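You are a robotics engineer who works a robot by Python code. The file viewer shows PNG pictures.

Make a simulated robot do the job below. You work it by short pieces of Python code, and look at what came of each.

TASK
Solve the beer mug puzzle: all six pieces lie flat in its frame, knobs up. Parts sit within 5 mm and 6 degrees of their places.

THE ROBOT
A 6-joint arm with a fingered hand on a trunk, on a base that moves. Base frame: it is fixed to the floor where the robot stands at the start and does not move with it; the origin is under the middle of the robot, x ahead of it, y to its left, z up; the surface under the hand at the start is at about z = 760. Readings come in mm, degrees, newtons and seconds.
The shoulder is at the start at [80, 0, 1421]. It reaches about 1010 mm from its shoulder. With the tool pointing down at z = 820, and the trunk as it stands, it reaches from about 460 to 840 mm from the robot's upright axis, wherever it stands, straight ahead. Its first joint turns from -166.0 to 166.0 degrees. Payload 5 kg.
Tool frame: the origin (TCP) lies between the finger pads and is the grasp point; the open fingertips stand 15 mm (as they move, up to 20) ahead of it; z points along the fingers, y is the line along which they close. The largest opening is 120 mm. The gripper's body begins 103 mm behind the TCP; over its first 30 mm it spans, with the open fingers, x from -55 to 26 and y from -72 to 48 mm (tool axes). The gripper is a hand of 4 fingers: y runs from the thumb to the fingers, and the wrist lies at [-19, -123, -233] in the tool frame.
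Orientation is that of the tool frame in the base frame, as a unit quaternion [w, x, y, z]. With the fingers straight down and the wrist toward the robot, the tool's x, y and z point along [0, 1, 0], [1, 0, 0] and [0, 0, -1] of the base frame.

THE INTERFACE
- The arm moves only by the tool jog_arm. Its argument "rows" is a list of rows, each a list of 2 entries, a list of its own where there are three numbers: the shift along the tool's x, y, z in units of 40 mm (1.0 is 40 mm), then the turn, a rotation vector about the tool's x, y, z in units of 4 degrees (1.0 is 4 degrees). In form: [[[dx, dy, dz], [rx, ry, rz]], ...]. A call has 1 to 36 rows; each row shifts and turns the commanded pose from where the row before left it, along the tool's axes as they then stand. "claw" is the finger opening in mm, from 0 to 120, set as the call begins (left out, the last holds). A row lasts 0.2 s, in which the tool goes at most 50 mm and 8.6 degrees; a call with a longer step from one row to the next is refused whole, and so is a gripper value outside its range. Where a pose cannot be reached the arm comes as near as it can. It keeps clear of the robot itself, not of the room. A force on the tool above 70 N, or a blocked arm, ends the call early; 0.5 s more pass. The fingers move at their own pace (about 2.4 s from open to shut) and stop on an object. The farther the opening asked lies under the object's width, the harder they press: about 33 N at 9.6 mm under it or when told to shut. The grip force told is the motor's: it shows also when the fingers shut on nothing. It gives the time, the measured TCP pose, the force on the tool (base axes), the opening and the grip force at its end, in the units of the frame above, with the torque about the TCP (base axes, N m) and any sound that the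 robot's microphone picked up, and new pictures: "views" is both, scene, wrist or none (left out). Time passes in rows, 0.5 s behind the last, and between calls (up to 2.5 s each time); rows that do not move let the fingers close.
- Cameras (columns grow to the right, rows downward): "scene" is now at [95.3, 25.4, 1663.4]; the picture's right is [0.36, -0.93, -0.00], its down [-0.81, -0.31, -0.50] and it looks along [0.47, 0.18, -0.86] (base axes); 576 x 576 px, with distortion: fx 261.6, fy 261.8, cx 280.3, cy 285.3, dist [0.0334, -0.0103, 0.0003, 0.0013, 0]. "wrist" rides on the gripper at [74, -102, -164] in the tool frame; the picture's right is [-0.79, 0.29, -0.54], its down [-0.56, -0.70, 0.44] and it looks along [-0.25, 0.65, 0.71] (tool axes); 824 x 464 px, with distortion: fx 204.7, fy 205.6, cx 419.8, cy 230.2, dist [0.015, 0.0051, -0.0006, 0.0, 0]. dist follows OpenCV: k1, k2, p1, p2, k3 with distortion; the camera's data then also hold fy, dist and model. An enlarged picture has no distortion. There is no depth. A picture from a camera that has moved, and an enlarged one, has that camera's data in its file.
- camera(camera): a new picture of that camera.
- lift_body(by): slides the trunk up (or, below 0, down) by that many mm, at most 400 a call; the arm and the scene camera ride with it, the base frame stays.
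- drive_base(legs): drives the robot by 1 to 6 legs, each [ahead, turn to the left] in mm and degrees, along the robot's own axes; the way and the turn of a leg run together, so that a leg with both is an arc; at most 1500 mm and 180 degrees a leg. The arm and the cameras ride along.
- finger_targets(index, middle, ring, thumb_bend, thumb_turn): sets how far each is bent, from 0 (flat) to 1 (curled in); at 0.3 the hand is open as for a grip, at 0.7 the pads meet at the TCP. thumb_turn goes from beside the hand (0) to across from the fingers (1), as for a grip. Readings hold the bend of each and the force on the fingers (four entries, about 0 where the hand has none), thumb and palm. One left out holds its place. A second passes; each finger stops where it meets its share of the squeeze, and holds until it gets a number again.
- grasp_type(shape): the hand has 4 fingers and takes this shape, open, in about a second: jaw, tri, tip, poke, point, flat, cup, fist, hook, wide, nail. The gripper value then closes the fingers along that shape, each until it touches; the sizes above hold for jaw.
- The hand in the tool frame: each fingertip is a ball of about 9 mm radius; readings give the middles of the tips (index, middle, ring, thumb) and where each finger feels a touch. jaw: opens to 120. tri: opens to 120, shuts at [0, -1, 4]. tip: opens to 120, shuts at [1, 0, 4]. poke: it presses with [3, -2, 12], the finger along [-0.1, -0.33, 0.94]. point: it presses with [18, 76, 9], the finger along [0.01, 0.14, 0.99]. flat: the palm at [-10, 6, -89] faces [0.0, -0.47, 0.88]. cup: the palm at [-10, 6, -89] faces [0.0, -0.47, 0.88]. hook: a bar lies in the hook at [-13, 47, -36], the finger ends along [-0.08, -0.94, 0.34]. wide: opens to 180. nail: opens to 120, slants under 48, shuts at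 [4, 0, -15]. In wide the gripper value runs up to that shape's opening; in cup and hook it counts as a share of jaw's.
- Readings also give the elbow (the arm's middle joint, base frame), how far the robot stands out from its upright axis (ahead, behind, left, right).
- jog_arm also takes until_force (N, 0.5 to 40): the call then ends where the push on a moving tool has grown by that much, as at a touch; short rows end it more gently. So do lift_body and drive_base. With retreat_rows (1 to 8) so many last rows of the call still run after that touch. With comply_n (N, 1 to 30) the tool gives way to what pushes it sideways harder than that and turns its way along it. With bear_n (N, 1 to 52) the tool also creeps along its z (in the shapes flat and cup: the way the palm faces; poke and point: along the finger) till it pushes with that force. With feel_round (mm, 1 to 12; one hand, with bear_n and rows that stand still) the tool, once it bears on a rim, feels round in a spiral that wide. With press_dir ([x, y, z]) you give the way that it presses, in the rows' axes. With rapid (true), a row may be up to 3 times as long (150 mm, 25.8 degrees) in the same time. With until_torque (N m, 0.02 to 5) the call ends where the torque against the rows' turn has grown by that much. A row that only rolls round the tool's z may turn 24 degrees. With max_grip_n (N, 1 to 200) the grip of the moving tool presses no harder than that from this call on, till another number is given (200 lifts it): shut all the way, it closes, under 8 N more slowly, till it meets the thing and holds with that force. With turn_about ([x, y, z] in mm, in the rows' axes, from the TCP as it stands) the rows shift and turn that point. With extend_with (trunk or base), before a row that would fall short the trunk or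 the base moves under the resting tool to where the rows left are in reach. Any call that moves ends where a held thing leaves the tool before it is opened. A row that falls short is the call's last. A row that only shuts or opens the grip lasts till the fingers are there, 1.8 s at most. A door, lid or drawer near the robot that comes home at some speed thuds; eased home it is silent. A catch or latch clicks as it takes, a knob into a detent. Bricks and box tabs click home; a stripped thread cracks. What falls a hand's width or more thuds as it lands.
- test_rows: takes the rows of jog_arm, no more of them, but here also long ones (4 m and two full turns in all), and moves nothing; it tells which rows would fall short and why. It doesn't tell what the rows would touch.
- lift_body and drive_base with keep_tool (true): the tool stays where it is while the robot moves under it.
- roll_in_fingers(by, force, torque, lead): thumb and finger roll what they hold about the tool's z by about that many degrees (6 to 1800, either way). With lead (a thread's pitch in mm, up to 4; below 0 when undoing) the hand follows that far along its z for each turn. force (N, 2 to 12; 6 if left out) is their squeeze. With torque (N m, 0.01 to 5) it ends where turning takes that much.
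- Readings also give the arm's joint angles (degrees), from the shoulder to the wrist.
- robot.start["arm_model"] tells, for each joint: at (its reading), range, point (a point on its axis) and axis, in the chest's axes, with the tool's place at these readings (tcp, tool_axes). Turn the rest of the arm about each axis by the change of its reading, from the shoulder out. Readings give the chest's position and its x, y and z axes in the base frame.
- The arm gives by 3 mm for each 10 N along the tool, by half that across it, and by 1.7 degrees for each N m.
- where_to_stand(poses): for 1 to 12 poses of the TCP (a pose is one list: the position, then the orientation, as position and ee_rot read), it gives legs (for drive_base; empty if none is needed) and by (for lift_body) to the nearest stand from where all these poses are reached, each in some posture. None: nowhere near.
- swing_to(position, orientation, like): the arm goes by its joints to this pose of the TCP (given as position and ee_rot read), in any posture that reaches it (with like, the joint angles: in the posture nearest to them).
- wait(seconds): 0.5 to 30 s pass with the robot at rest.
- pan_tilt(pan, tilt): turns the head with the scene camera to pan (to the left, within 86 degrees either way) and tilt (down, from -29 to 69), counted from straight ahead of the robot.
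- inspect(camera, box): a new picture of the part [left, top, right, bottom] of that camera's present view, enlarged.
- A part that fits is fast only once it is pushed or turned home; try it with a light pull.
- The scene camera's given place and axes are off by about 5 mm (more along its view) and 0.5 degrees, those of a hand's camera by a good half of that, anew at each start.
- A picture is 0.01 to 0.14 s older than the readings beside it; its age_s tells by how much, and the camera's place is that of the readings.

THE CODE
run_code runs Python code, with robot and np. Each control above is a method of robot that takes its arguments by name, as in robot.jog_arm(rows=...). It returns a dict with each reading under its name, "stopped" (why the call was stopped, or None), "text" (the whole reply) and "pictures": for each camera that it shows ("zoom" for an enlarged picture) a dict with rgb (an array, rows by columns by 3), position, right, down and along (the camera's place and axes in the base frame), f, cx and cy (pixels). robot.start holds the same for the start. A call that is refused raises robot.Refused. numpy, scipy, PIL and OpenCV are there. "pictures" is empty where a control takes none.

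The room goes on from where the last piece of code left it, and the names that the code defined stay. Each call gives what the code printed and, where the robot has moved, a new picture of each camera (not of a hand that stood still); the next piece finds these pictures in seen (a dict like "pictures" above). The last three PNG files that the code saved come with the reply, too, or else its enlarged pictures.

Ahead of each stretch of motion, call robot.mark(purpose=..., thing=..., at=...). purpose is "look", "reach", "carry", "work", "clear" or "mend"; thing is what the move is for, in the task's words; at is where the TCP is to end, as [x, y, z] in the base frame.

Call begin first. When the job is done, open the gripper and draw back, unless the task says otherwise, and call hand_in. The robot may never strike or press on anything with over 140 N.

Request:
begin()

```text
The code runs in /workdir/runs/start0.
time_s: 0.0
position: [712.8, -43.0, 1064.5]
ee_rot: [0.0, 0.707, 0.707, 0.0]
wrist_force: [0.1, 0.5, -0.2]
wrist_torque: [-0.02, -0.01, 0.02]
finger_gap: 119.6
gripper_force: 0.1
shape: jaw
bend: [0.3, 0.3, 0.3, 0.3, 0.97]
finger forces: [0.0, 0.1, 0.0, 0.0, 0.0, 0.1]
fingertips: [[7.9, 67.8, 4.0], [-13.7, 69.0, 5.0], [-36.6, 69.0, 0.1], [-0.4, -69.7, 1.6]]
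joint angles: [6.9, 30.7, 0.0, 102.9, 4.2, -96.8, -5.0]
elbow: [320.9, -29.5, 1088.3]
trunk travel left (down, up): [-700.0, 140.0]
robot x, y, heading: [1.7, -0.3, -0.2]
stands out: [805.0, 296.0, 338.0, 338.0]
chest position: [0.2, 0.7, 1421.0]
chest axes: [[1.0, 0.0, -0.0001], [0.0, 1.0, 0.0], [0.0001, 0.0, 1.0]]
head pan, tilt: [21.3, 59.8]
at 0 s; pictures: scene, wrist
```

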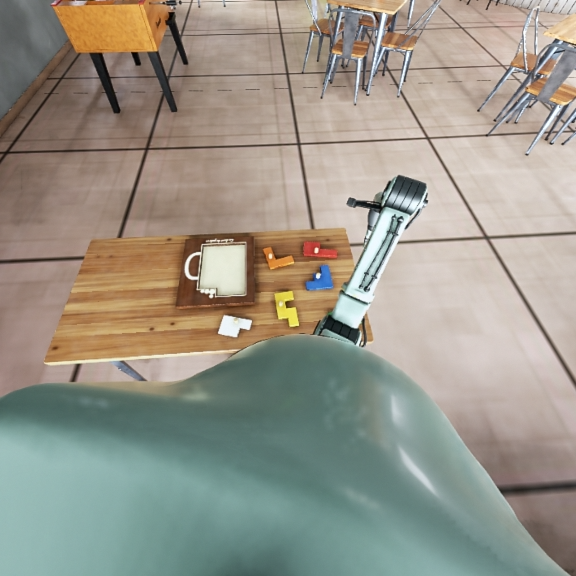

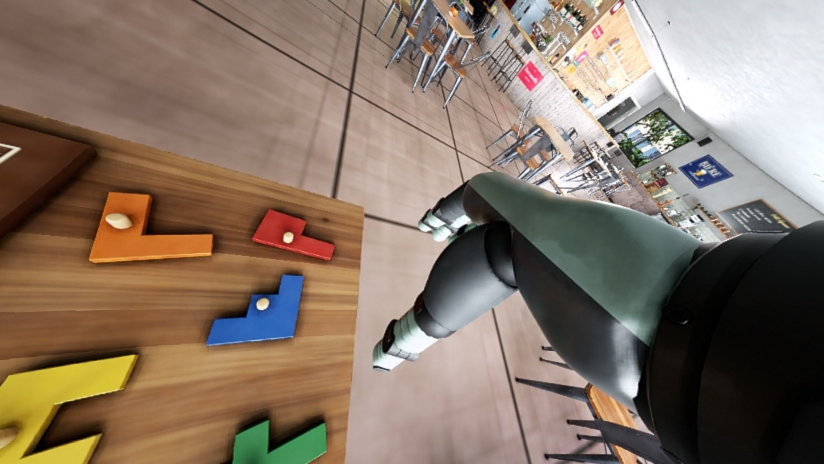

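```python
import pickle, json
print(robot.start.keys())
for k,v in robot.start.items():
    if k not in('pictures',): print(k, v if k!='text' else '')
for c,p in robot.start['pictures'].items():
    print(c,{k:v for k,v in p.items() if k!='rgb'})
z1=robot.inspect(camera='scene',box=[168,222,268,322])
z2=robot.inspect(camera='scene',box=[250,230,350,330])
z3=robot.inspect(camera='scene',box=[200,270,300,370])
for z in (z1,z2,z3):
    p=z['pictures']['zoom']; print({k:v for k,v in p.items() if k!='rgb'}, p['rgb'].shape)
```

```text
dict_keys(['stopped', 'text', 'time_s', 'position', 'ee_rot', 'wrist_force', 'wrist_torque', 'finger_gap', 'gripper_force', 'shape', 'bend', 'finger forces', 'fingertips', 'joint angles', 'elbow', 'trunk travel left (down, up)', 'robot x, y, heading', 'stands out', 'chest position', 'chest axes', 'head pan, tilt', 'pictures', 'arm_model'])
stopped None
text 
time_s 0.0
position [712.8, -43.0, 1064.5]
ee_rot [0.0, 0.707, 0.707, 0.0]
wrist_force [0.1, 0.5, -0.2]
wrist_torque [-0.02, -0.01, 0.02]
finger_gap 119.6
gripper_force 0.1
shape jaw
bend [0.3, 0.3, 0.3, 0.3, 0.97]
finger forces [0.0, 0.1, 0.0, 0.0, 0.0, 0.1]
fingertips [[7.9, 67.8, 4.0], [-13.7, 69.0, 5.0], [-36.6, 69.0, 0.1], [-0.4, -69.7, 1.6]]
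joint angles [6.9, 30.7, 0.0, 102.9, 4.2, -96.8, -5.0]
elbow [320.9, -29.5, 1088.3]
trunk travel left (down, up) [-700.0, 140.0]
robot x, y, heading [1.7, -0.3, -0.2]
stands out [805.0, 296.0, 338.0, 338.0]
chest position [0.2, 0.7, 1421.0]
chest axes [[1.0, 0.0, -0.0001], [0.0, 1.0, 0.0], [0.0001, 0.0, 1.0]]
head pan, tilt [21.3, 59.8]
arm_model {'at': [6.89, 30.74, 0.0, 102.88, 4.17, -96.81, -5.02], 'range': [[-164.0, 164.0], [-66.0, 124.0], [0.0, 0.0], [2.0, 147.0], [-164.0, 164.0], [-115.0, 115.0], [-172.0, 172.0]], 'point': [[79.9, 0.0, 105.1], [79.9, 0.0, 0.1], [141.8, -7.5, -104.9], [319.5, -28.9, -330.0], [424.2, -41.6, -283.0], [590.3, -61.7, -123.5], [632.4, -61.7, -179.4]], 'axis': [[0.0001, 0.0, -1.0], [-0.12, -0.9928, 0.0], [0.0, 0.0, 0.0], [-0.12, -0.9928, 0.0], [0.7186, -0.0869, 0.69], [-0.0699, -0.9962, -0.0526], [0.6019, -0.0001, -0.7986]], 'slides': [False, False, False, False, False, False, False], 'tcp': [713.2, -42.2, -356.5], 'tool_axes': [[0.0001, 1.0, 0.0], [1.0, -0.0001, 0.0001], [0.0001, 0.0, -1.0]]}
scene {'position': array([  95.3,   25.4, 1663.4]), 'right': array([ 3.632e-01, -9.317e-01, -1.000e-04]), 'down': array([-0.8055, -0.3139, -0.5026]), 'along': array([ 0.4683,  0.1826, -0.8645]), 'f': 261.6, 'cx': 280.3, 'cy': 285.3, 'fy': 261.8, 'dist': array([ 0.0334, -0.0103,  0.0003,  0.0013,  0.    ]), 'model': 'radial', 'age_s': 0.035}
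wrist {'position': array([ 612. ,   30.2, 1228.4]), 'right': array([ 0.2885, -0.7893,  0.5419]), 'down': array([-0.7003, -0.5599, -0.4428]), 'along': array([ 0.6529, -0.2518, -0.7144]), 'f': 204.7, 'cx': 419.8, 'cy': 230.2, 'fy': 205.6, 'dist': array([ 0.015 ,  0.0051, -0.0006,  0.    ,  0.    ]), 'model': 'radial', 'age_s': 0.031}
{'position': array([  95.3,   25.4, 1663.4]), 'right': array([ 3.632e-01, -9.317e-01, -1.000e-04]), 'down': array([-0.8055, -0.3139, -0.5026]), 'along': array([ 0.4683,  0.1826, -0.8645]), 'f': 1510.4, 'cx': 646.2, 'cy': 364.3, 'age_s': 0.035} (576, 576, 3)
{'position': array([  95.3,   25.4, 1663.4]), 'right': array([ 3.632e-01, -9.317e-01, -1.000e-04]), 'down': array([-0.8055, -0.3139, -0.5026]), 'along': array([ 0.4683,  0.1826, -0.8645]), 'f': 1510.4, 'cx': 174.6, 'cy': 318.5, 'age_s': 0.035} (576, 576, 3)
{'position': array([  95.3,   25.4, 1663.4]), 'right': array([ 3.632e-01, -9.317e-01, -1.000e-04]), 'down': array([-0.8055, -0.3139, -0.5026]), 'along': array([ 0.4683,  0.1826, -0.8645]), 'f': 1509.2, 'cx': 462.5, 'cy': 88.9, 'age_s': 0.035} (576, 576, 3)
at 0 s; pictures: 002_zoom.png, 003_zoom.png, 004_zoom.png
```

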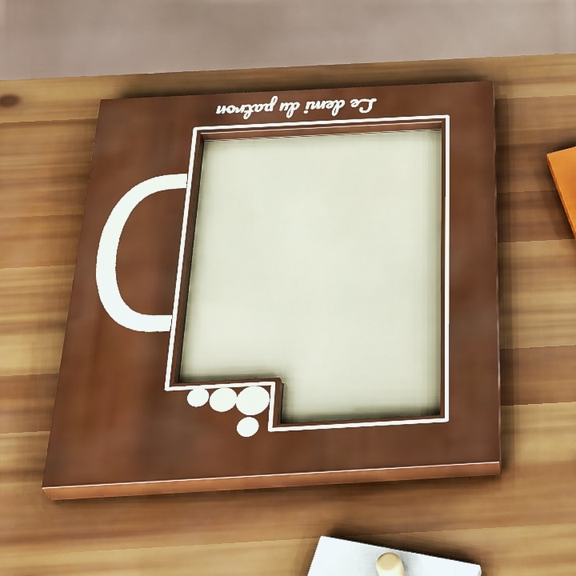

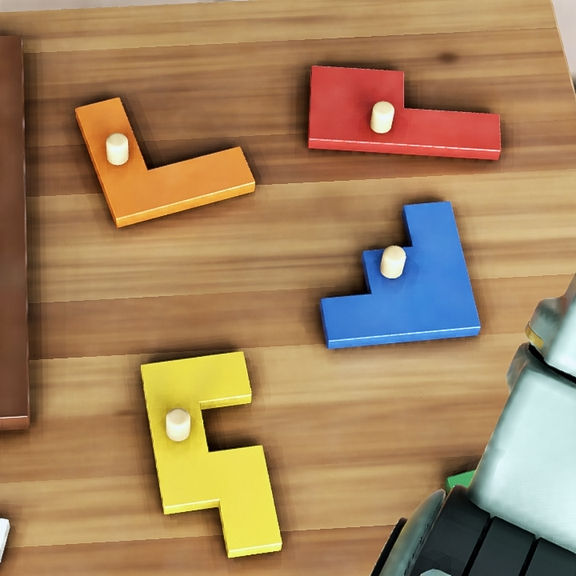

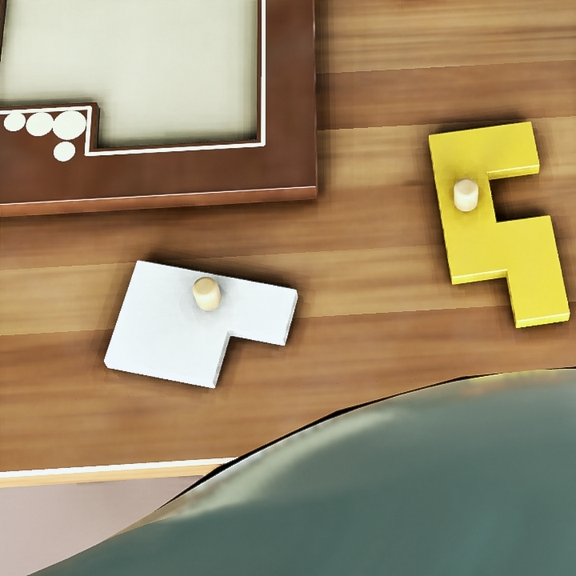

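```python
import cv2
from PIL import Image, ImageDraw
from scipy.spatial.transform import Rotation as Rot
from scipy.optimize import least_squares
np.set_printoptions(precision=2,suppress=True,linewidth=150)
def Rc(p): return np.array([p['right'],p['down'],p['along']],float)
def Kof(p): return np.array([[p['f'],0,p['cx']],[0,p.get('fy',p['f']),p['cy']],[0,0,1.]])
def Dof(p): return np.array(p.get('dist',np.zeros(5)),float)
def proj(p,X):
    X=np.atleast_2d(np.array(X,float)); c=(X-p['position'])@Rc(p).T
    x=c[:,0]/c[:,2]; y=c[:,1]/c[:,2]; k1,k2,p1,p2,k3=Dof(p); r2=x*x+y*y
    d=1+k1*r2+k2*r2**2+k3*r2**3
    xd=x*d+2*p1*x*y+p2*(r2+2*x*x); yd=y*d+p1*(r2+2*y*y)+2*p2*x*y
    return np.c_[p['f']*xd+p['cx'],p.get('fy',p['f'])*yd+p['cy']]
def ray(p,uv):
    uv=np.atleast_2d(np.array(uv,float))
    n=cv2.undistortPoints(uv.reshape(-1,1,2),Kof(p),Dof(p)).reshape(-1,2)
    d=np.c_[n,np.ones(len(n))]@Rc(p); return d/np.linalg.norm(d,axis=1,keepdims=True)
def onz(p,uv,z):
    d=ray(p,uv); t=(z-p['position'][2])/d[:,2]; return p['position']+d*t[:,None]
def tri(obs):
    A=np.zeros((3,3));b=np.zeros(3)
    for p,uv in obs:
        d=ray(p,uv)[0];M=np.eye(3)-np.outer(d,d);A+=M;b+=M@p['position']
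    X=np.linalg.solve(A,b)
    return X,[np.linalg.norm(np.cross(X-p['position'],ray(p,uv)[0])) for p,uv in obs]
def topview(p,x0,x1,y0,y1,z,s=2):
    xs=np.arange(x1,x0,-1/s);ys=np.arange(y1,y0,-1/s)
    X,Y=np.meshgrid(xs,ys,indexing='ij')
    uv=proj(p,np.c_[X.ravel(),Y.ravel(),np.full(X.size,z)]).reshape(*X.shape,2).astype(np.float32)
    return cv2.remap(np.ascontiguousarray(p['rgb']),uv[...,0],uv[...,1],cv2.INTER_CUBIC)
def zoom(cam,box): return robot.inspect(camera=cam,box=[int(b) for b in box])['pictures']['zoom']
def save(a,n): Image.fromarray(a).save(n)
S0=robot.start['pictures']['scene'];W0=robot.start['pictures']['wrist']
Z1,Z2,Z3=[z['pictures']['zoom'] for z in (z1,z2,z3)]
wa=zoom('wrist',[70,160,350,360])
wb=zoom('wrist',[200,364,360,464])
wc=zoom('wrist',[0,330,180,464])
for p in (wa,wb,wc): print(p['rgb'].shape,{k:v for k,v in p.items() if k!='rgb'})
```

```text
(460, 824, 3) {'position': array([ 612. ,   30.2, 1228.4]), 'right': array([ 0.29, -0.79,  0.54]), 'down': array([-0.7 , -0.56, -0.44]), 'along': array([ 0.65, -0.25, -0.71]), 'f': 475.7, 'cx': 871.6, 'cy': 161.7, 'age_s': 0.031}
(460, 824, 3) {'position': array([ 612. ,   30.2, 1228.4]), 'right': array([ 0.29, -0.79,  0.54]), 'down': array([-0.7 , -0.56, -0.44]), 'along': array([ 0.65, -0.25, -0.71]), 'f': 964.1, 'cx': 1050.3, 'cy': -608.4, 'age_s': 0.031}
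(460, 824, 3) {'position': array([ 612. ,   30.2, 1228.4]), 'right': array([ 0.29, -0.79,  0.54]), 'down': array([-0.7 , -0.56, -0.44]), 'along': array([ 0.65, -0.25, -0.71]), 'f': 724.0, 'cx': 1445.2, 'cy': -316.0, 'age_s': 0.031}
at 0 s; pictures: 005_zoom.png, 006_zoom.png, 007_zoom.png
```

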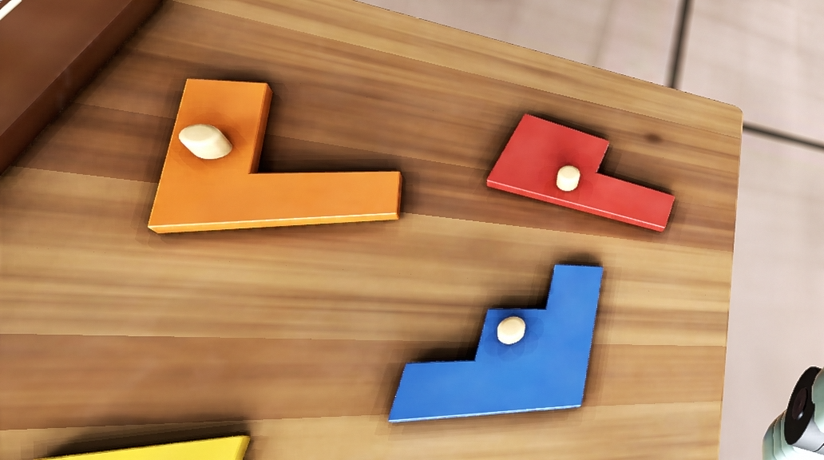

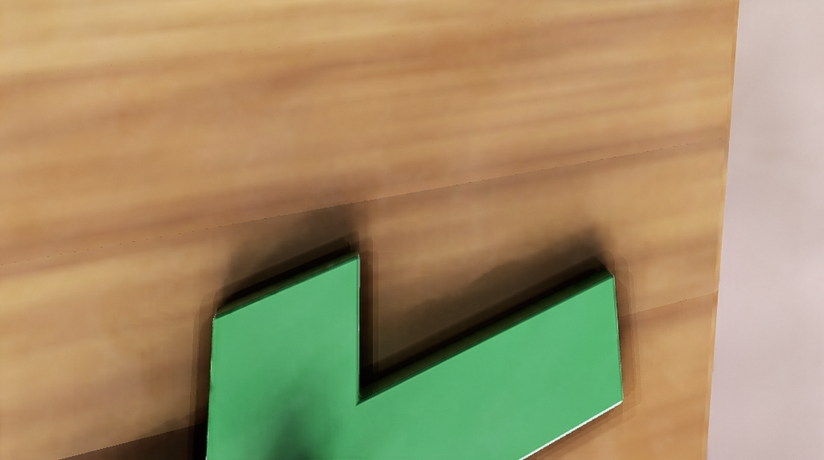

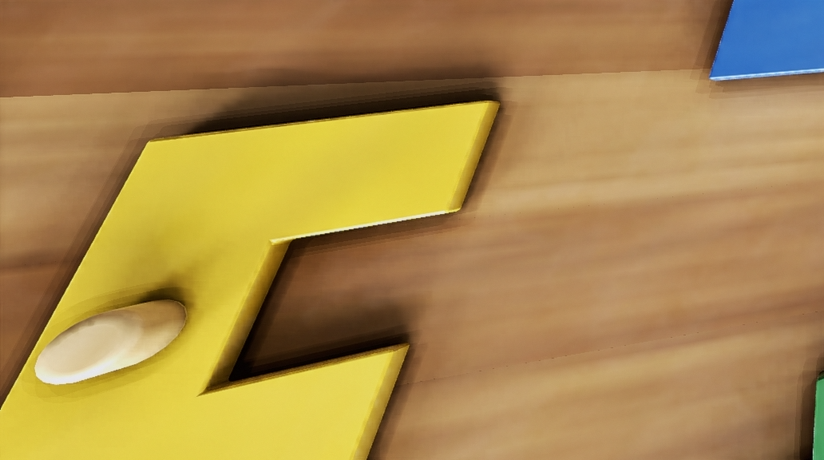

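```python
pairs={'or1':((76,107),(187,79)),'or2':((120,97),(266,83)),'or3':((147,169),(249,173)),'or4':((240,147),(400,171)),'or5':((255,183),(398,213)),'or6':((116,219),(149,226)),
'r1':((312,66),(526,114)),'r2':((404,71),(608,141)),'r4':((500,114),(675,196)),'r5':((501,150),(665,226)),'r6':((309,139),(487,180)),
'b1':((404,205),(555,265)),'b2':((452,202),(602,267)),'b3':((480,327),(582,405)),'b4':((327,341),(389,420)),'b5':((321,298),(406,363))}
for k,(a,b) in pairs.items():
    print(k,*tri([(Z2,a),(wa,b)]))
for a,b in [((141,365),(148,142)),((243,351),(494,101)),((251,395),(456,210)),((262,446),(405,346))]:
    print('y',*tri([(Z2,a),(wc,b)]))
big=zoom('scene',[160,210,360,350])
t=topview(big,330,830,-150,520,772,s=1.6); save(t,'top.png')
t=topview(W0,330,830,-150,520,772,s=1.6); save(t,'topw.png')
```

```text
or1 [729.99 353.07 760.51] [np.float64(1.074413958823612), np.float64(1.074413958823693)]
or2 [752.58 326.88 758.79] [np.float64(1.6427982483408397), np.float64(1.6427982483408108)]
or3 [696.71 281.74 758.44] [np.float64(0.10707480453161261), np.float64(0.10707480453167005)]
or4 [745.54 226.62 751.38] [np.float64(0.30458202140839413), np.float64(0.30458202140824475)]
or5 [718.67 204.48 750.71] [np.float64(0.4576553070319509), np.float64(0.4576553070320863)]
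or6 [647.17 286.   759.14] [np.float64(0.19982483676383345), np.float64(0.19982483676380383)]
r1 [847.39 203.28 740.61] [np.float64(0.17004881576468792), np.float64(0.17004881576468633)]
r2 [869.86 134.15 738.67] [np.float64(0.6826014455047001), np.float64(0.6826014455047653)]
r4 [855.44  50.5  739.75] [np.float64(3.1621300172463007), np.float64(3.162130017246306)]
r5 [820.11  40.75 743.02] [np.float64(3.1829410643392233), np.float64(3.1829410643392233)]
r6 [773.77 180.81 747.35] [np.float64(0.5662032307839361), np.float64(0.5662032307838822)]
b1 [737.65  94.23 753.28] [np.float64(2.39199668783499), np.float64(2.391996687835008)]
b2 [754.64  62.77 751.33] [np.float64(2.0597714843429573), np.float64(2.0597714843429364)]
b3 [655.63  13.23 759.42] [np.float64(4.31108631787733), np.float64(4.311086317877326)]
b4 [606.07 109.56 758.84] [np.float64(2.901084463696925), np.float64(2.9010844636968383)]
b5 [636.59 125.07 760.02] [np.float64(2.0408113144868896), np.float64(2.0408113144869464)]
y [539.73 222.2  764.26] [np.float64(1.1004645009112068), np.float64(1.1004645009112004)]
y [576.39 161.01 761.15] [np.float64(2.183979352536452), np.float64(2.1839793525364217)]
y [546.59 143.67 761.09] [np.float64(2.98289470146813), np.float64(2.982894701468131)]
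y [513.47 124.09 762.03] [np.float64(2.874400648186977), np.float64(2.8744006481869007)]
at 0 s; pictures: top.png, topw.png
```

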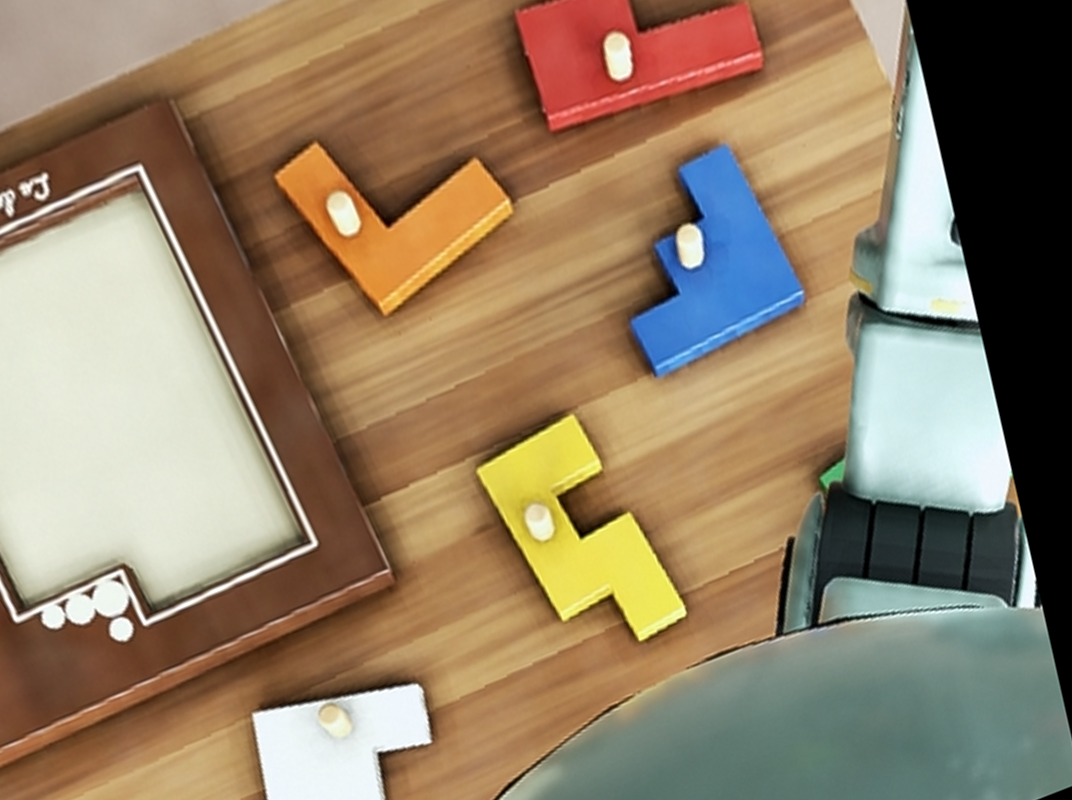

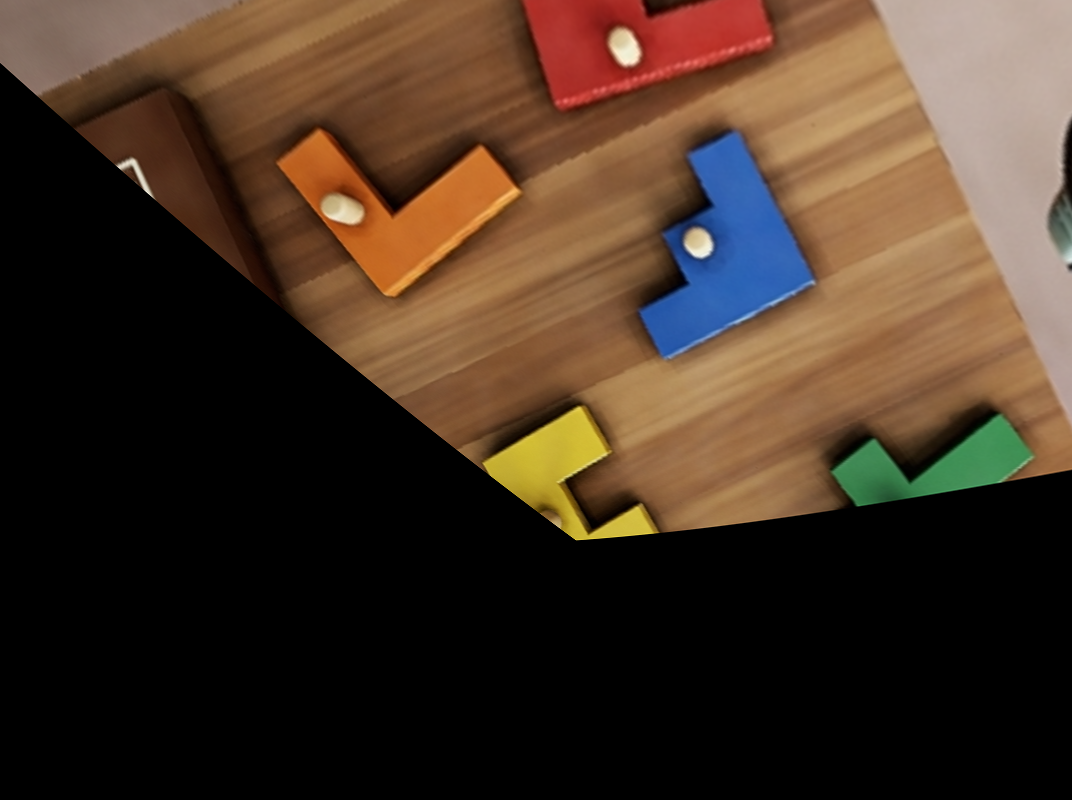

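```python
t=topview(big,280,900,-150,800,770,s=1.2); save(t,'top.png')
fr=onz(Z1,[(199,133),(441,122),(441,423),(276,427),(279,380),(173,384)],780)
print(fr); print(np.linalg.norm(np.roll(fr,-1,0)-fr,axis=1))
print('outer',onz(Z1,[(100,99),(493,82),(499,463),(42,487)],780))
print('table',onz(S0,[(91,240),(345,229),(373,342),(45,362)],760))
def norm(c):
    c=np.array(c);c=c-c.min(0);return tuple(sorted(map(tuple,c.tolist())))
def rots(c):
    out=[];c=np.array(c)
    for k in range(4):
        out.append((k,norm(c))); c=np.c_[-c[:,1],c[:,0]]   # (row,col) -> 90 deg CCW as seen from above
    return out
# (row down, col right) as seen in the scene picture
P={'orange':[(0,0),(1,0),(2,0),(2,1),(2,2)],
'red':[(0,0),(0,1),(1,0),(1,1),(1,2),(1,3)],
'blue':[(0,2),(1,1),(1,2),(2,0),(2,1),(2,2)],
'yellow':[(0,0),(0,1),(1,0),(2,0),(2,1),(3,1)],
'white':[(0,0),(0,1),(0,2),(1,0),(1,1)]}
board={(r,c) for r in range(6) for c in range(5)}|{(6,2),(6,3),(6,4)}
def solve(P):
    sols=[]
    def rec(free,left,cur):
        if not left: sols.append(dict(cur));return
        c0=min(free)
        for n in left:
            sn=set()
            for k,sh in rots(P[n]):
                if sh in sn: continue
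                sn.add(sh)
                o=(c0[0]-sh[0][0],c0[1]-sh[0][1]);cells={(a+o[0],b+o[1]) for a,b in sh}
                if cells<=free: rec(free-cells,[m for m in left if m!=n],cur+[(n,(k,sorted(cells)))])
    rec(board,list(P),[]);return sols
base=[(0,0),(1,0),(1,1),(1,2)]
for extra in [(1,-1),(2,0),(0,-1),(2,1),(2,2)]:
    Q=dict(P);Q['green']=base+[extra]
    s=solve(Q);print(extra,len(s))
    for so in s:
        g=[[' ']*5 for _ in range(7)]
        for n,(k,cs) in so.items():
            for r,c in cs:g[r][c]=n[0]
        print('\n'.join(''.join(r) for r in g),{n:k for n,(k,cs) in so.items()})
```

```text
[[638.37 593.61 780.  ]
 [713.09 430.59 780.  ]
 [482.68 322.17 780.  ]
 [440.38 422.46 780.  ]
 [472.78 437.64 780.  ]
 [444.19 502.49 780.  ]]
[179.33 254.64 108.84  35.78  70.87 214.49]
outer [[639.83 679.44 780.  ]
 [762.55 410.35 780.  ]
 [469.66 274.36 780.  ]
 [346.65 542.39 780.  ]]
table [[ 497.19 1072.58  760.  ]
 [ 967.     49.81  760.  ]
 [ 487.99 -172.22  760.  ]
 [  20.02  845.57  760.  ]]
(1, -1) 1
yyooo
ybbbo
yybbo
wygbr
wwggr
wwgrr
  grr {'yellow': 0, 'orange': 2, 'blue': 1, 'white': 1, 'green': 3, 'red': 1}
(2, 0) 3
rrooo
rroww
rgoww
rgggw
ygyyb
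yyybb
  bbb {'red': 3, 'orange': 3, 'white': 3, 'green': 0, 'yellow': 1, 'blue': 0}
yywwr
ywwwr
yygrr
oygrr
ogggb
ooobb
  bbb {'yellow': 0, 'white': 2, 'red': 1, 'green': 1, 'orange': 0, 'blue': 0}
wrrrr
wwgrr
wwggg
oygyy
oyyyb
ooobb
  bbb {'white': 1, 'red': 2, 'green': 0, 'orange': 0, 'yellow': 1, 'blue': 0}
(0, -1) 0
(2, 1) 0
(2, 2) 1
ooogg
oyygr
oyggr
byyrr
bbyrr
bbbww
  www {'orange': 3, 'green': 1, 'yellow': 0, 'red': 1, 'blue': 3, 'white': 2}
at 0 s; pictures: top.png
```

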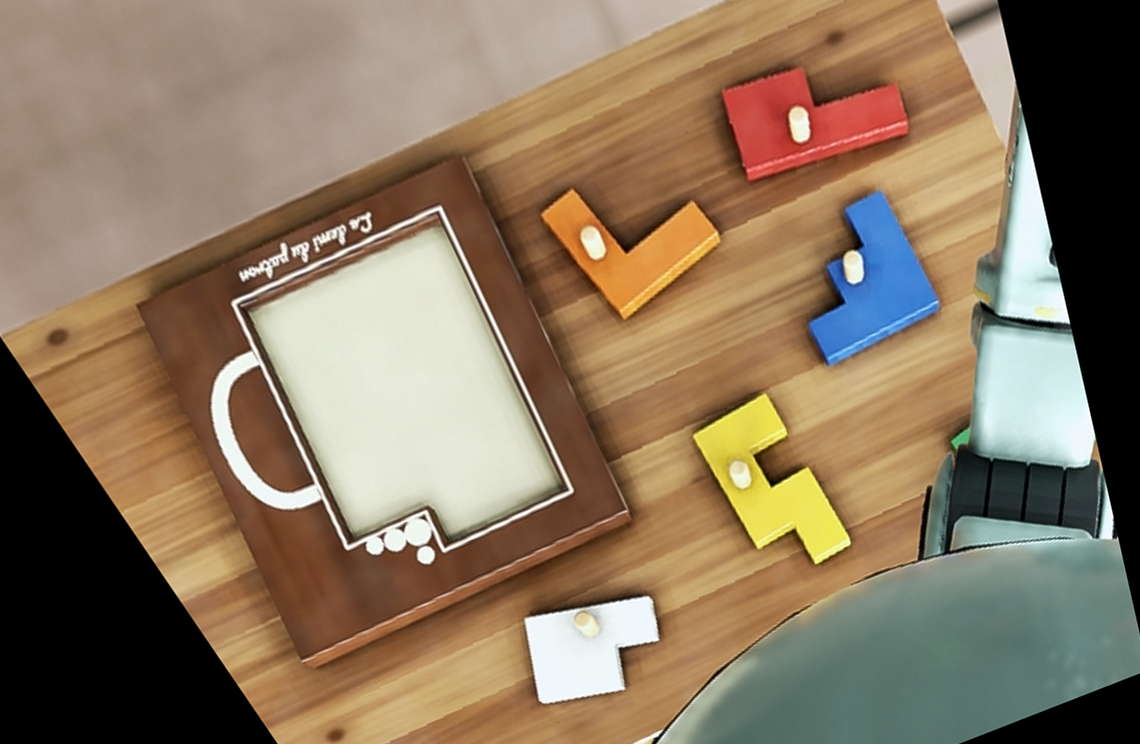

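```python
AM=robot.start['arm_model']
ax=np.array(AM['axis'],float);pt=np.array(AM['point'],float);q0=np.array(AM['at']);rng=np.array(AM['range'])
JI=[0,1,3,4,5,6]
T0R=np.array(AM['tool_axes'],float).T
def fk(q,chest=np.array([0.2,0.7,1421.]),pts=False):
    R=np.eye(3);t=np.zeros(3);o={}
    for i in JI:
        o[i]=R@pt[i]+t+chest
        Ri=Rot.from_rotvec(ax[i]/np.linalg.norm(ax[i])*np.radians(q[i]-q0[i])).as_matrix()
        t=t+R@(pt[i]-Ri@pt[i]);R=R@Ri
    p=R@np.array(AM['tcp'])+t+chest
    return (p,R@T0R,o) if pts else (p,R@T0R)
def Rdown(yaw):
    c,s=np.cos(np.radians(yaw)),np.sin(np.radians(yaw))
    return np.array([[-s,c,0],[c,s,0],[0,0,-1.]]).T
def ik(p,R,qs,dz=0):
    ch=np.array([0.2,0.7,1421.+dz])
    def f(v):
        q=np.zeros(7);q[JI]=v;a,b=fk(q,ch)
        return np.r_[a-p,200*Rot.from_matrix(b@R.T).as_rotvec()]
    r=least_squares(f,np.clip(np.array(qs)[JI],rng[JI,0]+.1,rng[JI,1]-.1),bounds=(rng[JI,0],rng[JI,1]),max_nfev=60)
    q=np.zeros(7);q[JI]=r.x;return q,np.linalg.norm(r.fun)
jobs={'yellow':((502,183),(597,555),-5),'orange':((693,303),(657,425),166.5),'blue':((672,88),(595,474),88),'red':((795,133),(527,363),99),'white':((378,310),(499,509),106),'green':((500,-20),(530,444),-102)}
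import time;t0=time.time()
for dz in (0,-120,-200):
  print('dz',dz)
  for n,(a,b,rot) in jobs.items():
    ok=[]
    for yaw in range(-120,150,15):
        good=True;m=1e9
        for xy,y in ((a,yaw),(b,yaw+rot)):
            az=np.degrees(np.arctan2(xy[1],xy[0]))
            if abs(y-az)>140: good=False;break
            q,e=ik(np.r_[xy,785],Rdown(y),[-az,40,0,60,-(y-az)*.5,-60,0],dz)
            if e>1 or q[3]<15: good=False;break
        if good: ok.append(yaw)
    print(n,ok)
print(time.time()-t0)
```

```text
dz 0
yellow []
orange []
blue [-90, -75, -60, -45, -30, -15]
red [-30, -15, 0, 15, 30]
white [-60, -45, -30, -15, 0]
green [60, 75, 90, 105]
dz -120
yellow [0, 15, 30, 45, 60, 75, 90]
orange []
blue [-105, -90, -75, -60, -45, -30, -15, 0, 15]
red [-60, -45, -30, -15, 0, 15, 30, 45, 60]
white [-30, -15, 0, 15, 30]
green [30, 45, 60, 75]
dz -200
yellow [-15, 0, 15, 30, 45, 60, 75, 90]
orange [-75, -60]
blue [-75, -60, -45, -30, -15, 0, 15, 30]
red [-75, -60, -45, -30, -15, 0, 15, 30]
white [-15, 0, 15, 30, 45]
green []
18.713621854782104
at 0 s; pictures: none, as the robot has not moved
```

```python
def ikb(p,yaw,dz):
    az=np.degrees(np.arctan2(p[1],p[0]));d=yaw-az
    best=None
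    for q5 in (-d*.6,d*.6):
        q,e=ik(np.array(p,float),Rdown(yaw),[-az,40,0,60,q5,-70,0],dz)
        if best is None or e<best[1]-1e-3: best=(q,e)
        if e<0.1:break
    return best
t0=time.time()
for n,(a,b,rot) in jobs.items():
  for dz in (0,-80,-160,-240,-300):
    res=[]
    aza=np.degrees(np.arctan2(a[1],a[0]));azb=np.degrees(np.arctan2(b[1],b[0]))
    c=round((aza+azb-rot)/2)
    for yaw in range(c-30,c+31,10):
        qa,ea=ikb(np.r_[a,785],yaw,dz);qb,eb=ikb(np.r_[b,800],yaw+rot,dz)
        if max(ea,eb)<1:
            m=min(min(qa[3],qb[3])-10,115-max(abs(qa[5]),abs(qb[5])),147-max(qa[3],qb[3]))
            res.append((m,yaw,qa,qb))
    if res:
        m,yaw,qa,qb=max(res,key=lambda r:r[0])
        print(n,dz,'m%.0f'%m,yaw,qa[JI].round(),qb[JI].round(),'elb',fk(qa,np.array([0,0,1421.+dz]),True)[2][3].round(),fk(qb,np.array([0,0,1421.+dz]),True)[2][3].round())
    else: print(n,dz,'-')
print(time.time()-t0)
```

```text
yellow 0 m19 44 [-13.  -3. 101.  20. -66. -34.] [-47.  45.  29.  -8. -38.  12.] elb [  94.    3. 1012.] [ 297.  231. 1163.]
yellow -80 m34 44 [-13.  -2. 113.  18. -79. -29.] [-47.  40.  53.  -6. -56.   9.] elb [105.   6. 933.] [ 280.  213. 1055.]
yellow -160 m23 44 [-13.   2. 122.  18. -92. -25.] [-47.  41.  65.  -5. -69.   8.] elb [134.  13. 856.] [282. 216. 979.]
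yellow -240 m12 24 [ -20.    7.  133.    3. -103.   -3.] [-51.  46.  70. -19. -83.  29.] elb [164.  30. 782.] [281. 245. 923.]
yellow -300 m0 24 [ -20.   15.  137.    3. -115.   -2.] [-51.  49.  73. -18. -90.  26.] elb [213.  48. 738.] [291. 258. 884.]
orange 0 -
orange -80 -
orange -160 m14 -65 [ -37.   50.   45.  -37. -101.   96.] [-26.  54.  40.  36. -84. -76.] elb [ 349.  201. 1028.] [ 394.  156. 1051.]
orange -240 m7 -55 [ -37.   47.   64.  -39. -108.   78.] [-26.  60.  40.  37. -95. -80.] elb [341. 194. 933.] [ 414.  166. 1013.]
orange -300 m5 -45 [ -36.   47.   74.  -39. -110.   64.] [ -27.   69.   31.   38. -101.  -88.] elb [342. 192. 873.] [ 432.  177. 1013.]
blue 0 m43 -31 [-16.  17.  76. -28. -68.  52.] [-38.  33.  53.  15. -51. -25.] elb [ 228.   42. 1042.] [ 279.  154. 1099.]
blue -80 m43 -1 [ -8.  14.  93.  -6. -70.  10.] [-34.  40.  53.  31. -71. -58.] elb [216.  20. 956.] [ 323.  161. 1055.]
blue -160 m32 -1 [ -8.  17. 102.  -6. -83.   8.] [-34.  41.  65.  29. -83. -51.] elb [237.  24. 884.] [326. 163. 978.]
blue -240 m21 9 [ -6.  23. 108.   2. -94.  -2.] [-33.  47.  66.  33. -94. -56.] elb [275.  20. 822.] [354. 176. 934.]
blue -300 m12 9 [  -6.   29.  112.    2. -103.   -2.] [ -33.   51.   69.   33. -100.  -52.] elb [307.  23. 782.] [366. 184. 895.]
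red 0 m32 3 [-10.  37.  42.  -6. -43.  10.] [-27.  25.  65.  36. -82. -78.] elb [ 351.   49. 1119.] [ 267.   94. 1070.]
red -80 m38 -37 [-17.  41.  49. -32. -69.  60.] [-31.  15.  95.  19. -77. -30.] elb [ 361.   89. 1057.] [200.  73. 957.]
red -160 m28 -47 [-19.  44.  57. -33. -84.  64.] [-33.  17. 106.  11. -87. -16.] elb [373.  99. 994.] [209.  85. 883.]
red -240 m16 -57 [-20.  50.  59. -36. -97.  68.] [-36.  22. 113.   4. -99.  -4.] elb [396. 113. 948.] [233. 110. 818.]
red -300 m8 -57 [ -20.   53.   63.  -37. -103.   64.] [ -36.   28.  116.    4. -107.   -4.] elb [407. 116. 905.] [262. 131. 779.]
white 0 m32 -1 [-59.  -6. 103. -32. -79.  61.] [-40.  39.  42.  36. -67. -75.] elb [  79.   -2. 1012.] [ 298.  183. 1127.]
white -80 m30 9 [-56.  -6. 117. -26. -85.  44.] [-40.  40.  52.  36. -83. -77.] elb [ 76.  -5. 932.] [ 306.  187. 1056.]
white -160 m18 19 [-53.  -3. 129. -20. -93.  27.] [-40.  45.  57.  37. -97. -79.] elb [ 88.  11. 852.] [ 323.  202. 1001.]
white -240 m7 19 [ -53.    4.  137.  -21. -108.   22.] [ -40.   48.   65.   38. -105.  -72.] elb [122.  56. 778.] [332. 209. 937.]
white -300 -
green 0 m26 60 [ 20.   3.  94.  36. -89. -78.] [-56.  40.  40. -37. -86. 103.] elb [ 134.  -20. 1016.] [ 242.  240. 1132.]
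green -80 m15 60 [  20.    4.  106.   37. -100.  -70.] [-56.  37.  59. -37. -99.  93.] elb [143. -23. 938.] [ 234.  228. 1038.]
green -160 m4 60 [  20.    8.  115.   39. -111.  -61.] [ -56.   38.   70.  -39. -109.   85.] elb [169. -32. 863.] [238. 233. 965.]
green -240 -
green -300 -
17.432040214538574
at 0 s; pictures: none, as the robot has not moved
```

```python
def tiles(cam,base,pts3,mag=5.0):
    """enlarged tiles covering the 3D points, merged into one pinhole picture"""
    H,W=base['rgb'].shape[:2]
    uv=proj(base,pts3);l,t=np.floor(uv.min(0));r,b=np.ceil(uv.max(0))
    l=max(l,0);t=max(t,0);r=min(r,W);b=min(b,H)
    tw,th=int(W/mag),int(H/mag)
    nx=max(1,int(np.ceil((r-l-tw)/(tw*.88)))+1);ny=max(1,int(np.ceil((b-t-th)/(th*.88)))+1)
    xs=np.linspace(l,r-tw,nx) if nx>1 else [(l+r-tw)/2];ys=np.linspace(t,b-th,ny) if ny>1 else [(t+b-th)/2]
    T=[]
    for y in ys:
        for x in xs:
            x=int(np.clip(x,0,W-tw));y=int(np.clip(y,0,H-th))
            T.append(zoom(cam,[x,y,x+tw,y+th]))
    f=base['f']*mag
    ext=np.array([[(0-p['cx'])/p['f'],(0-p['cy'])/p['f'],(p['rgb'].shape[1]-1-p['cx'])/p['f'],(p['rgb'].shape[0]-1-p['cy'])/p['f']] for p in T])
    x0,y0=ext[:,0].min(),ext[:,1].min();x1,y1=ext[:,2].max(),ext[:,3].max()
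    w,h=int((x1-x0)*f),int((y1-y0)*f);cx,cy=-x0*f,-y0*f
    acc=np.zeros((h,w,3),np.float32);ws=np.zeros((h,w),np.float32)
    for p in T:
        s=f/p['f'];M=np.array([[s,0,cx-s*p['cx']],[0,s,cy-s*p['cy']]])
        hh,ww=p['rgb'].shape[:2]
        wy=np.minimum(np.arange(hh),np.arange(hh)[::-1]);wx=np.minimum(np.arange(ww),np.arange(ww)[::-1])
        wt=np.minimum(np.minimum.outer(wy,wx),30).astype(np.float32)+1e-3
        wi=cv2.warpAffine(wt,M,(w,h),flags=cv2.INTER_LINEAR)
        acc+=cv2.warpAffine(p['rgb'].astype(np.float32),M,(w,h),flags=cv2.INTER_CUBIC,borderMode=cv2.BORDER_REPLICATE)*wi[...,None];ws+=wi
    o={k:T[0][k] for k in('position','right','down','along')}
    o.update(rgb=np.clip(acc/np.maximum(ws,1e-6)[...,None],0,255).astype(np.uint8),f=f,cx=cx,cy=cy,cam=cam,n=len(T))
    return o
t0=time.time()
MS0=tiles('scene',S0,[[640,690,770],[340,545,770],[310,350,770],[870,130,770],[850,20,770],[420,90,770],[760,420,770]],6.0)
MW0=tiles('wrist',W0,[[770,410,770],[640,420,770],[870,130,770],[850,20,770],[500,-100,770],[480,200,770]],5.0)
print(MS0['n'],MW0['n'],MS0['rgb'].shape,MW0['rgb'].shape,time.time()-t0)
save(MS0['rgb'],'ms0.png');save(MW0['rgb'],'mw0.png')
```

```text
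4 12 (585, 1028, 3) (1524, 1622, 3) 12.891291379928589
at 0 s; pictures: ms0.png, mw0.png
```

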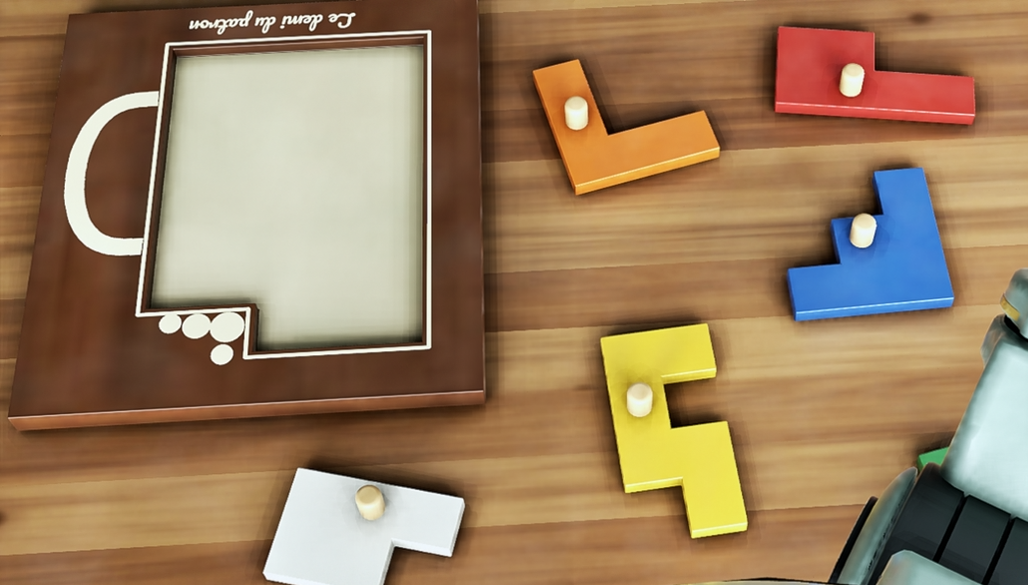

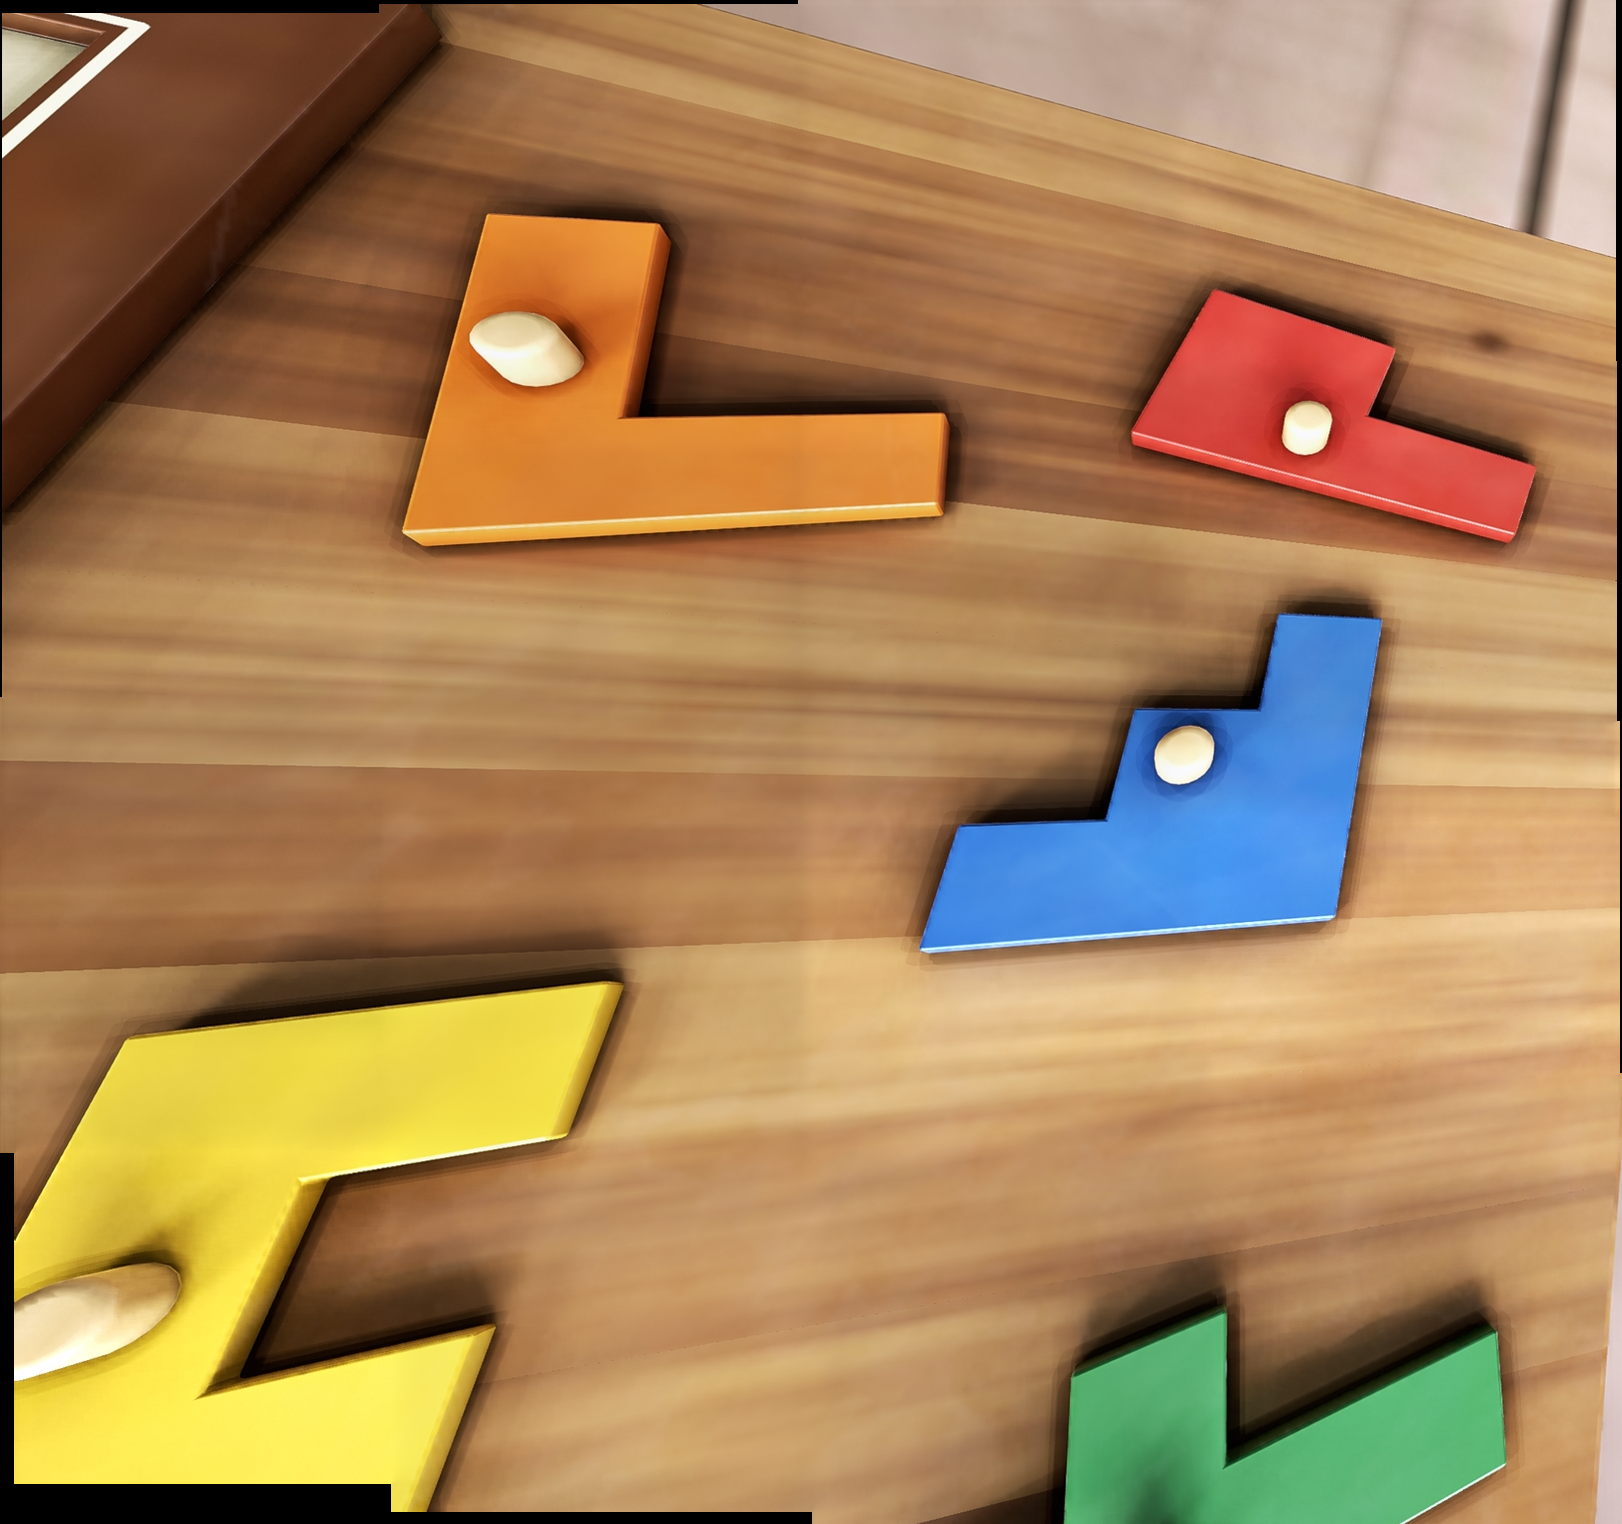

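```python
P['green']=[(0,0),(1,-1),(1,0),(1,1),(1,2)]
KN={'orange':(1,0),'red':(1,1),'blue':(1,1),'yellow':(1,0),'white':(0,1),'green':(1,0)}
def outline(cells,org):
    """CCW corner list in cell units (u=up, v=left) and inward corner directions"""
    S={(-(r-org[0]),-(c-org[1])) for r,c in cells};E={}
    for u,v in S:
        if (u,v-1) not in S:E[(u-.5,v-.5)]=(u+.5,v-.5)
        if (u+1,v) not in S:E[(u+.5,v-.5)]=(u+.5,v+.5)
        if (u,v+1) not in S:E[(u+.5,v+.5)]=(u-.5,v+.5)
        if (u-1,v) not in S:E[(u-.5,v+.5)]=(u-.5,v-.5)
    s=max(E);L=[s]
    while E[L[-1]]!=s:L.append(E[L[-1]])
    L=np.array(L);d1=L-np.roll(L,1,0);d2=np.roll(L,-1,0)-L
    k=np.abs(d1-d2).sum(1)>0
    nl=lambda d:np.c_[-d[:,1],d[:,0]]
    return L[k],(nl(d1)+nl(d2))[k]
OL={n:outline(P[n],KN[n]) for n in P};OL['frame']=outline(board,(3,2))
for n in OL: print(n,OL[n][0].tolist())
def R2(a): a=np.radians(a);return np.array([[np.cos(a),-np.sin(a)],[np.sin(a),np.cos(a)]])
def poly(n,pose,p,g,z):
    L,I=OL[n];xy=(L*p+I*g)@R2(pose[2]).T+pose[:2];return np.c_[xy,np.full(len(xy),z)]
def corr(p,c,c2=None):
    """picture with its camera pose corrected: c=(shift mm, turn deg) in camera axes"""
    o=dict(p);R=Rc(p)
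    U,_,Vt=np.linalg.svd(R);R=U@Vt
    c=np.array(c,float)+(0 if c2 is None else np.array(c2))
    o['position']=p['position']+c[:3]@R
    Rn=Rot.from_rotvec(np.radians(c[3:])).as_matrix().T@R
    o['right'],o['down'],o['along']=Rn;return o
init={'orange':(693,303,38.7),'red':(795,133,16),'blue':(672,88,27),'yellow':(502,183,30),'white':(378,310,9),'green':(500,-20,37),'frame':(562,460,25)}
# corner clicks (top face), matched to nearest model corner
cs={'orange':[(533,70),(578,59),(609,135),(704,111),(719,148),(575,186)],'red':[(779,26),(874,32),(875,69),(974,77),(975,115),(776,102)],
'blue':[(874,171),(923,168),(954,298),(795,313),(788,269),(838,264),(832,220),(882,215)],'yellow':[(601,337),(708,324),(716,370),(662,377),(669,429),(727,421),(747,523),(691,531),(683,478),(624,485)],
'white':[(298,468),(464,498),(451,551),(393,541),(264,572)],'frame':[(171,48),(424,36),(424,344),(251,351),(255,305),(144,310)]}
cw={'orange':[(487,214),(659,224),(620,417),(943,413),(938,503),(404,531)],'red':[(1215,291),(1394,348),(1368,415),(1535,465),(1513,534),(1133,432)],
'blue':[(1279,614),(1381,619),(1335,915),(921,949),(959,826),(1107,820),(1136,710),(1260,710)],'yellow':[(127,1039),(610,982),(553,1137),(299,1181),(198,1398),(482,1327)],
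'green':[(1072,1377),(1223,1308),(1224,1468),(1494,1332),(1504,1464)],'frame':[(104,20)]}
obs=[]
for pic,cc in((MS0,cs),(MW0,cw)):
    for n,L in cc.items():
        z=780 if n=='frame' else 772
        M=poly(n,np.array(init[n],float),35.5,0,z);W=onz(pic,L,z)
        for uv,w in zip(L,W):
            d=np.linalg.norm(M-w,axis=1);obs.append((pic,n,d.argmin(),np.array(uv,float)))
            if d.min()>15:print('far',pic['cam'],n,uv,d.min())
names=list(init)
def unpack(v):
    return dict(scene=v[:6],wrist=v[6:12],p=v[12],g=v[13],zp=v[14],zf=v[15],m=v[16],**{n:v[17+3*i:20+3*i] for i,n in enumerate(names)})
def res(v):
    D=unpack(v);C={'scene':corr(MS0,D['scene']),'wrist':corr(MW0,D['wrist'])};r=[]
    for pic,n,i,uv in obs:
        X=poly(n,D[n],D['p'],-D['m'] if n=='frame' else D['g'],D['zf'] if n=='frame' else D['zp'])[i]
        r+=list((proj(C[pic['cam']],X)[0]-uv)/1.2)
    return np.r_[r,v[:3]/[3,3,5],v[3:6]/.4,v[6:9]/[2,2,3],v[9:12]/.25,(D['zp']-771)/8,(D['zf']-D['zp']-6)/4]
v0=np.r_[np.zeros(12),35.5,1,772,780,0.5,np.array([init[n] for n in names]).ravel()]
r=least_squares(res,v0,loss='soft_l1');D0=unpack(r.x)
sd=unpack(np.sqrt(np.diag(np.linalg.inv(r.jac.T@r.jac))))
for k in D0:print(k,np.round(D0[k],2),'+-',np.round(sd[k],2))
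print(np.std(r.fun[:-14]))
```

```text
orange [[1.5, 0.5], [-1.5, 0.5], [-1.5, -2.5], [-0.5, -2.5], [-0.5, -0.5], [1.5, -0.5]]
red [[1.5, 1.5], [-0.5, 1.5], [-0.5, -2.5], [0.5, -2.5], [0.5, -0.5], [1.5, -0.5]]
blue [[1.5, -0.5], [0.5, -0.5], [0.5, 0.5], [-0.5, 0.5], [-0.5, 1.5], [-1.5, 1.5], [-1.5, -1.5], [1.5, -1.5]]
yellow [[1.5, 0.5], [-1.5, 0.5], [-1.5, -0.5], [-2.5, -0.5], [-2.5, -1.5], [-0.5, -1.5], [-0.5, -0.5], [0.5, -0.5], [0.5, -1.5], [1.5, -1.5]]
white [[0.5, 1.5], [-1.5, 1.5], [-1.5, -0.5], [-0.5, -0.5], [-0.5, -1.5], [0.5, -1.5]]
green [[1.5, 0.5], [0.5, 0.5], [0.5, 1.5], [-0.5, 1.5], [-0.5, -2.5], [0.5, -2.5], [0.5, -0.5], [1.5, -0.5]]
frame [[3.5, 2.5], [-2.5, 2.5], [-2.5, 0.5], [-3.5, 0.5], [-3.5, -2.5], [3.5, -2.5]]
far wrist green (1072, 1377) 18.204808653178127
far wrist green (1223, 1308) 24.032754702690976
far wrist green (1224, 1468) 25.7511698172239
far wrist green (1494, 1332) 25.569561128737345
far wrist green (1504, 1464) 25.278188051526325
scene [ 8.17 -1.38 -6.08  0.32  0.13  0.12] +- [5.38 2.93 7.85 0.17 0.22 0.24]
wrist [-2.54  0.24  0.02  0.16  0.8   0.1 ] +- [3.81 1.94 2.82 0.21 0.25 0.21]
p 35.73 +- 0.4
g 0.89 +- 0.08
zp 773.5 +- 5.59
zf 783.18 +- 5.8
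m 1.72 +- 0.33
orange [702.6  295.08  39.01] +- [3.8  4.73 0.29]
red [800.72 123.51  16.73] +- [4.33 3.98 0.33]
blue [680.87  79.37  27.23] +- [3.4  3.74 0.3 ]
yellow [509.4  173.47  29.94] +- [3.13 3.95 0.32]
white [385.68 300.08   9.86] +- [3.74 4.84 0.55]
green [507.54 -46.41  37.64] +- [3.03 3.88 0.36]
frame [574.6  453.53  25.17] +- [3.71 6.05 0.32]
11.311153309715069
at 0 s; pictures: none, as the robot has not moved
```

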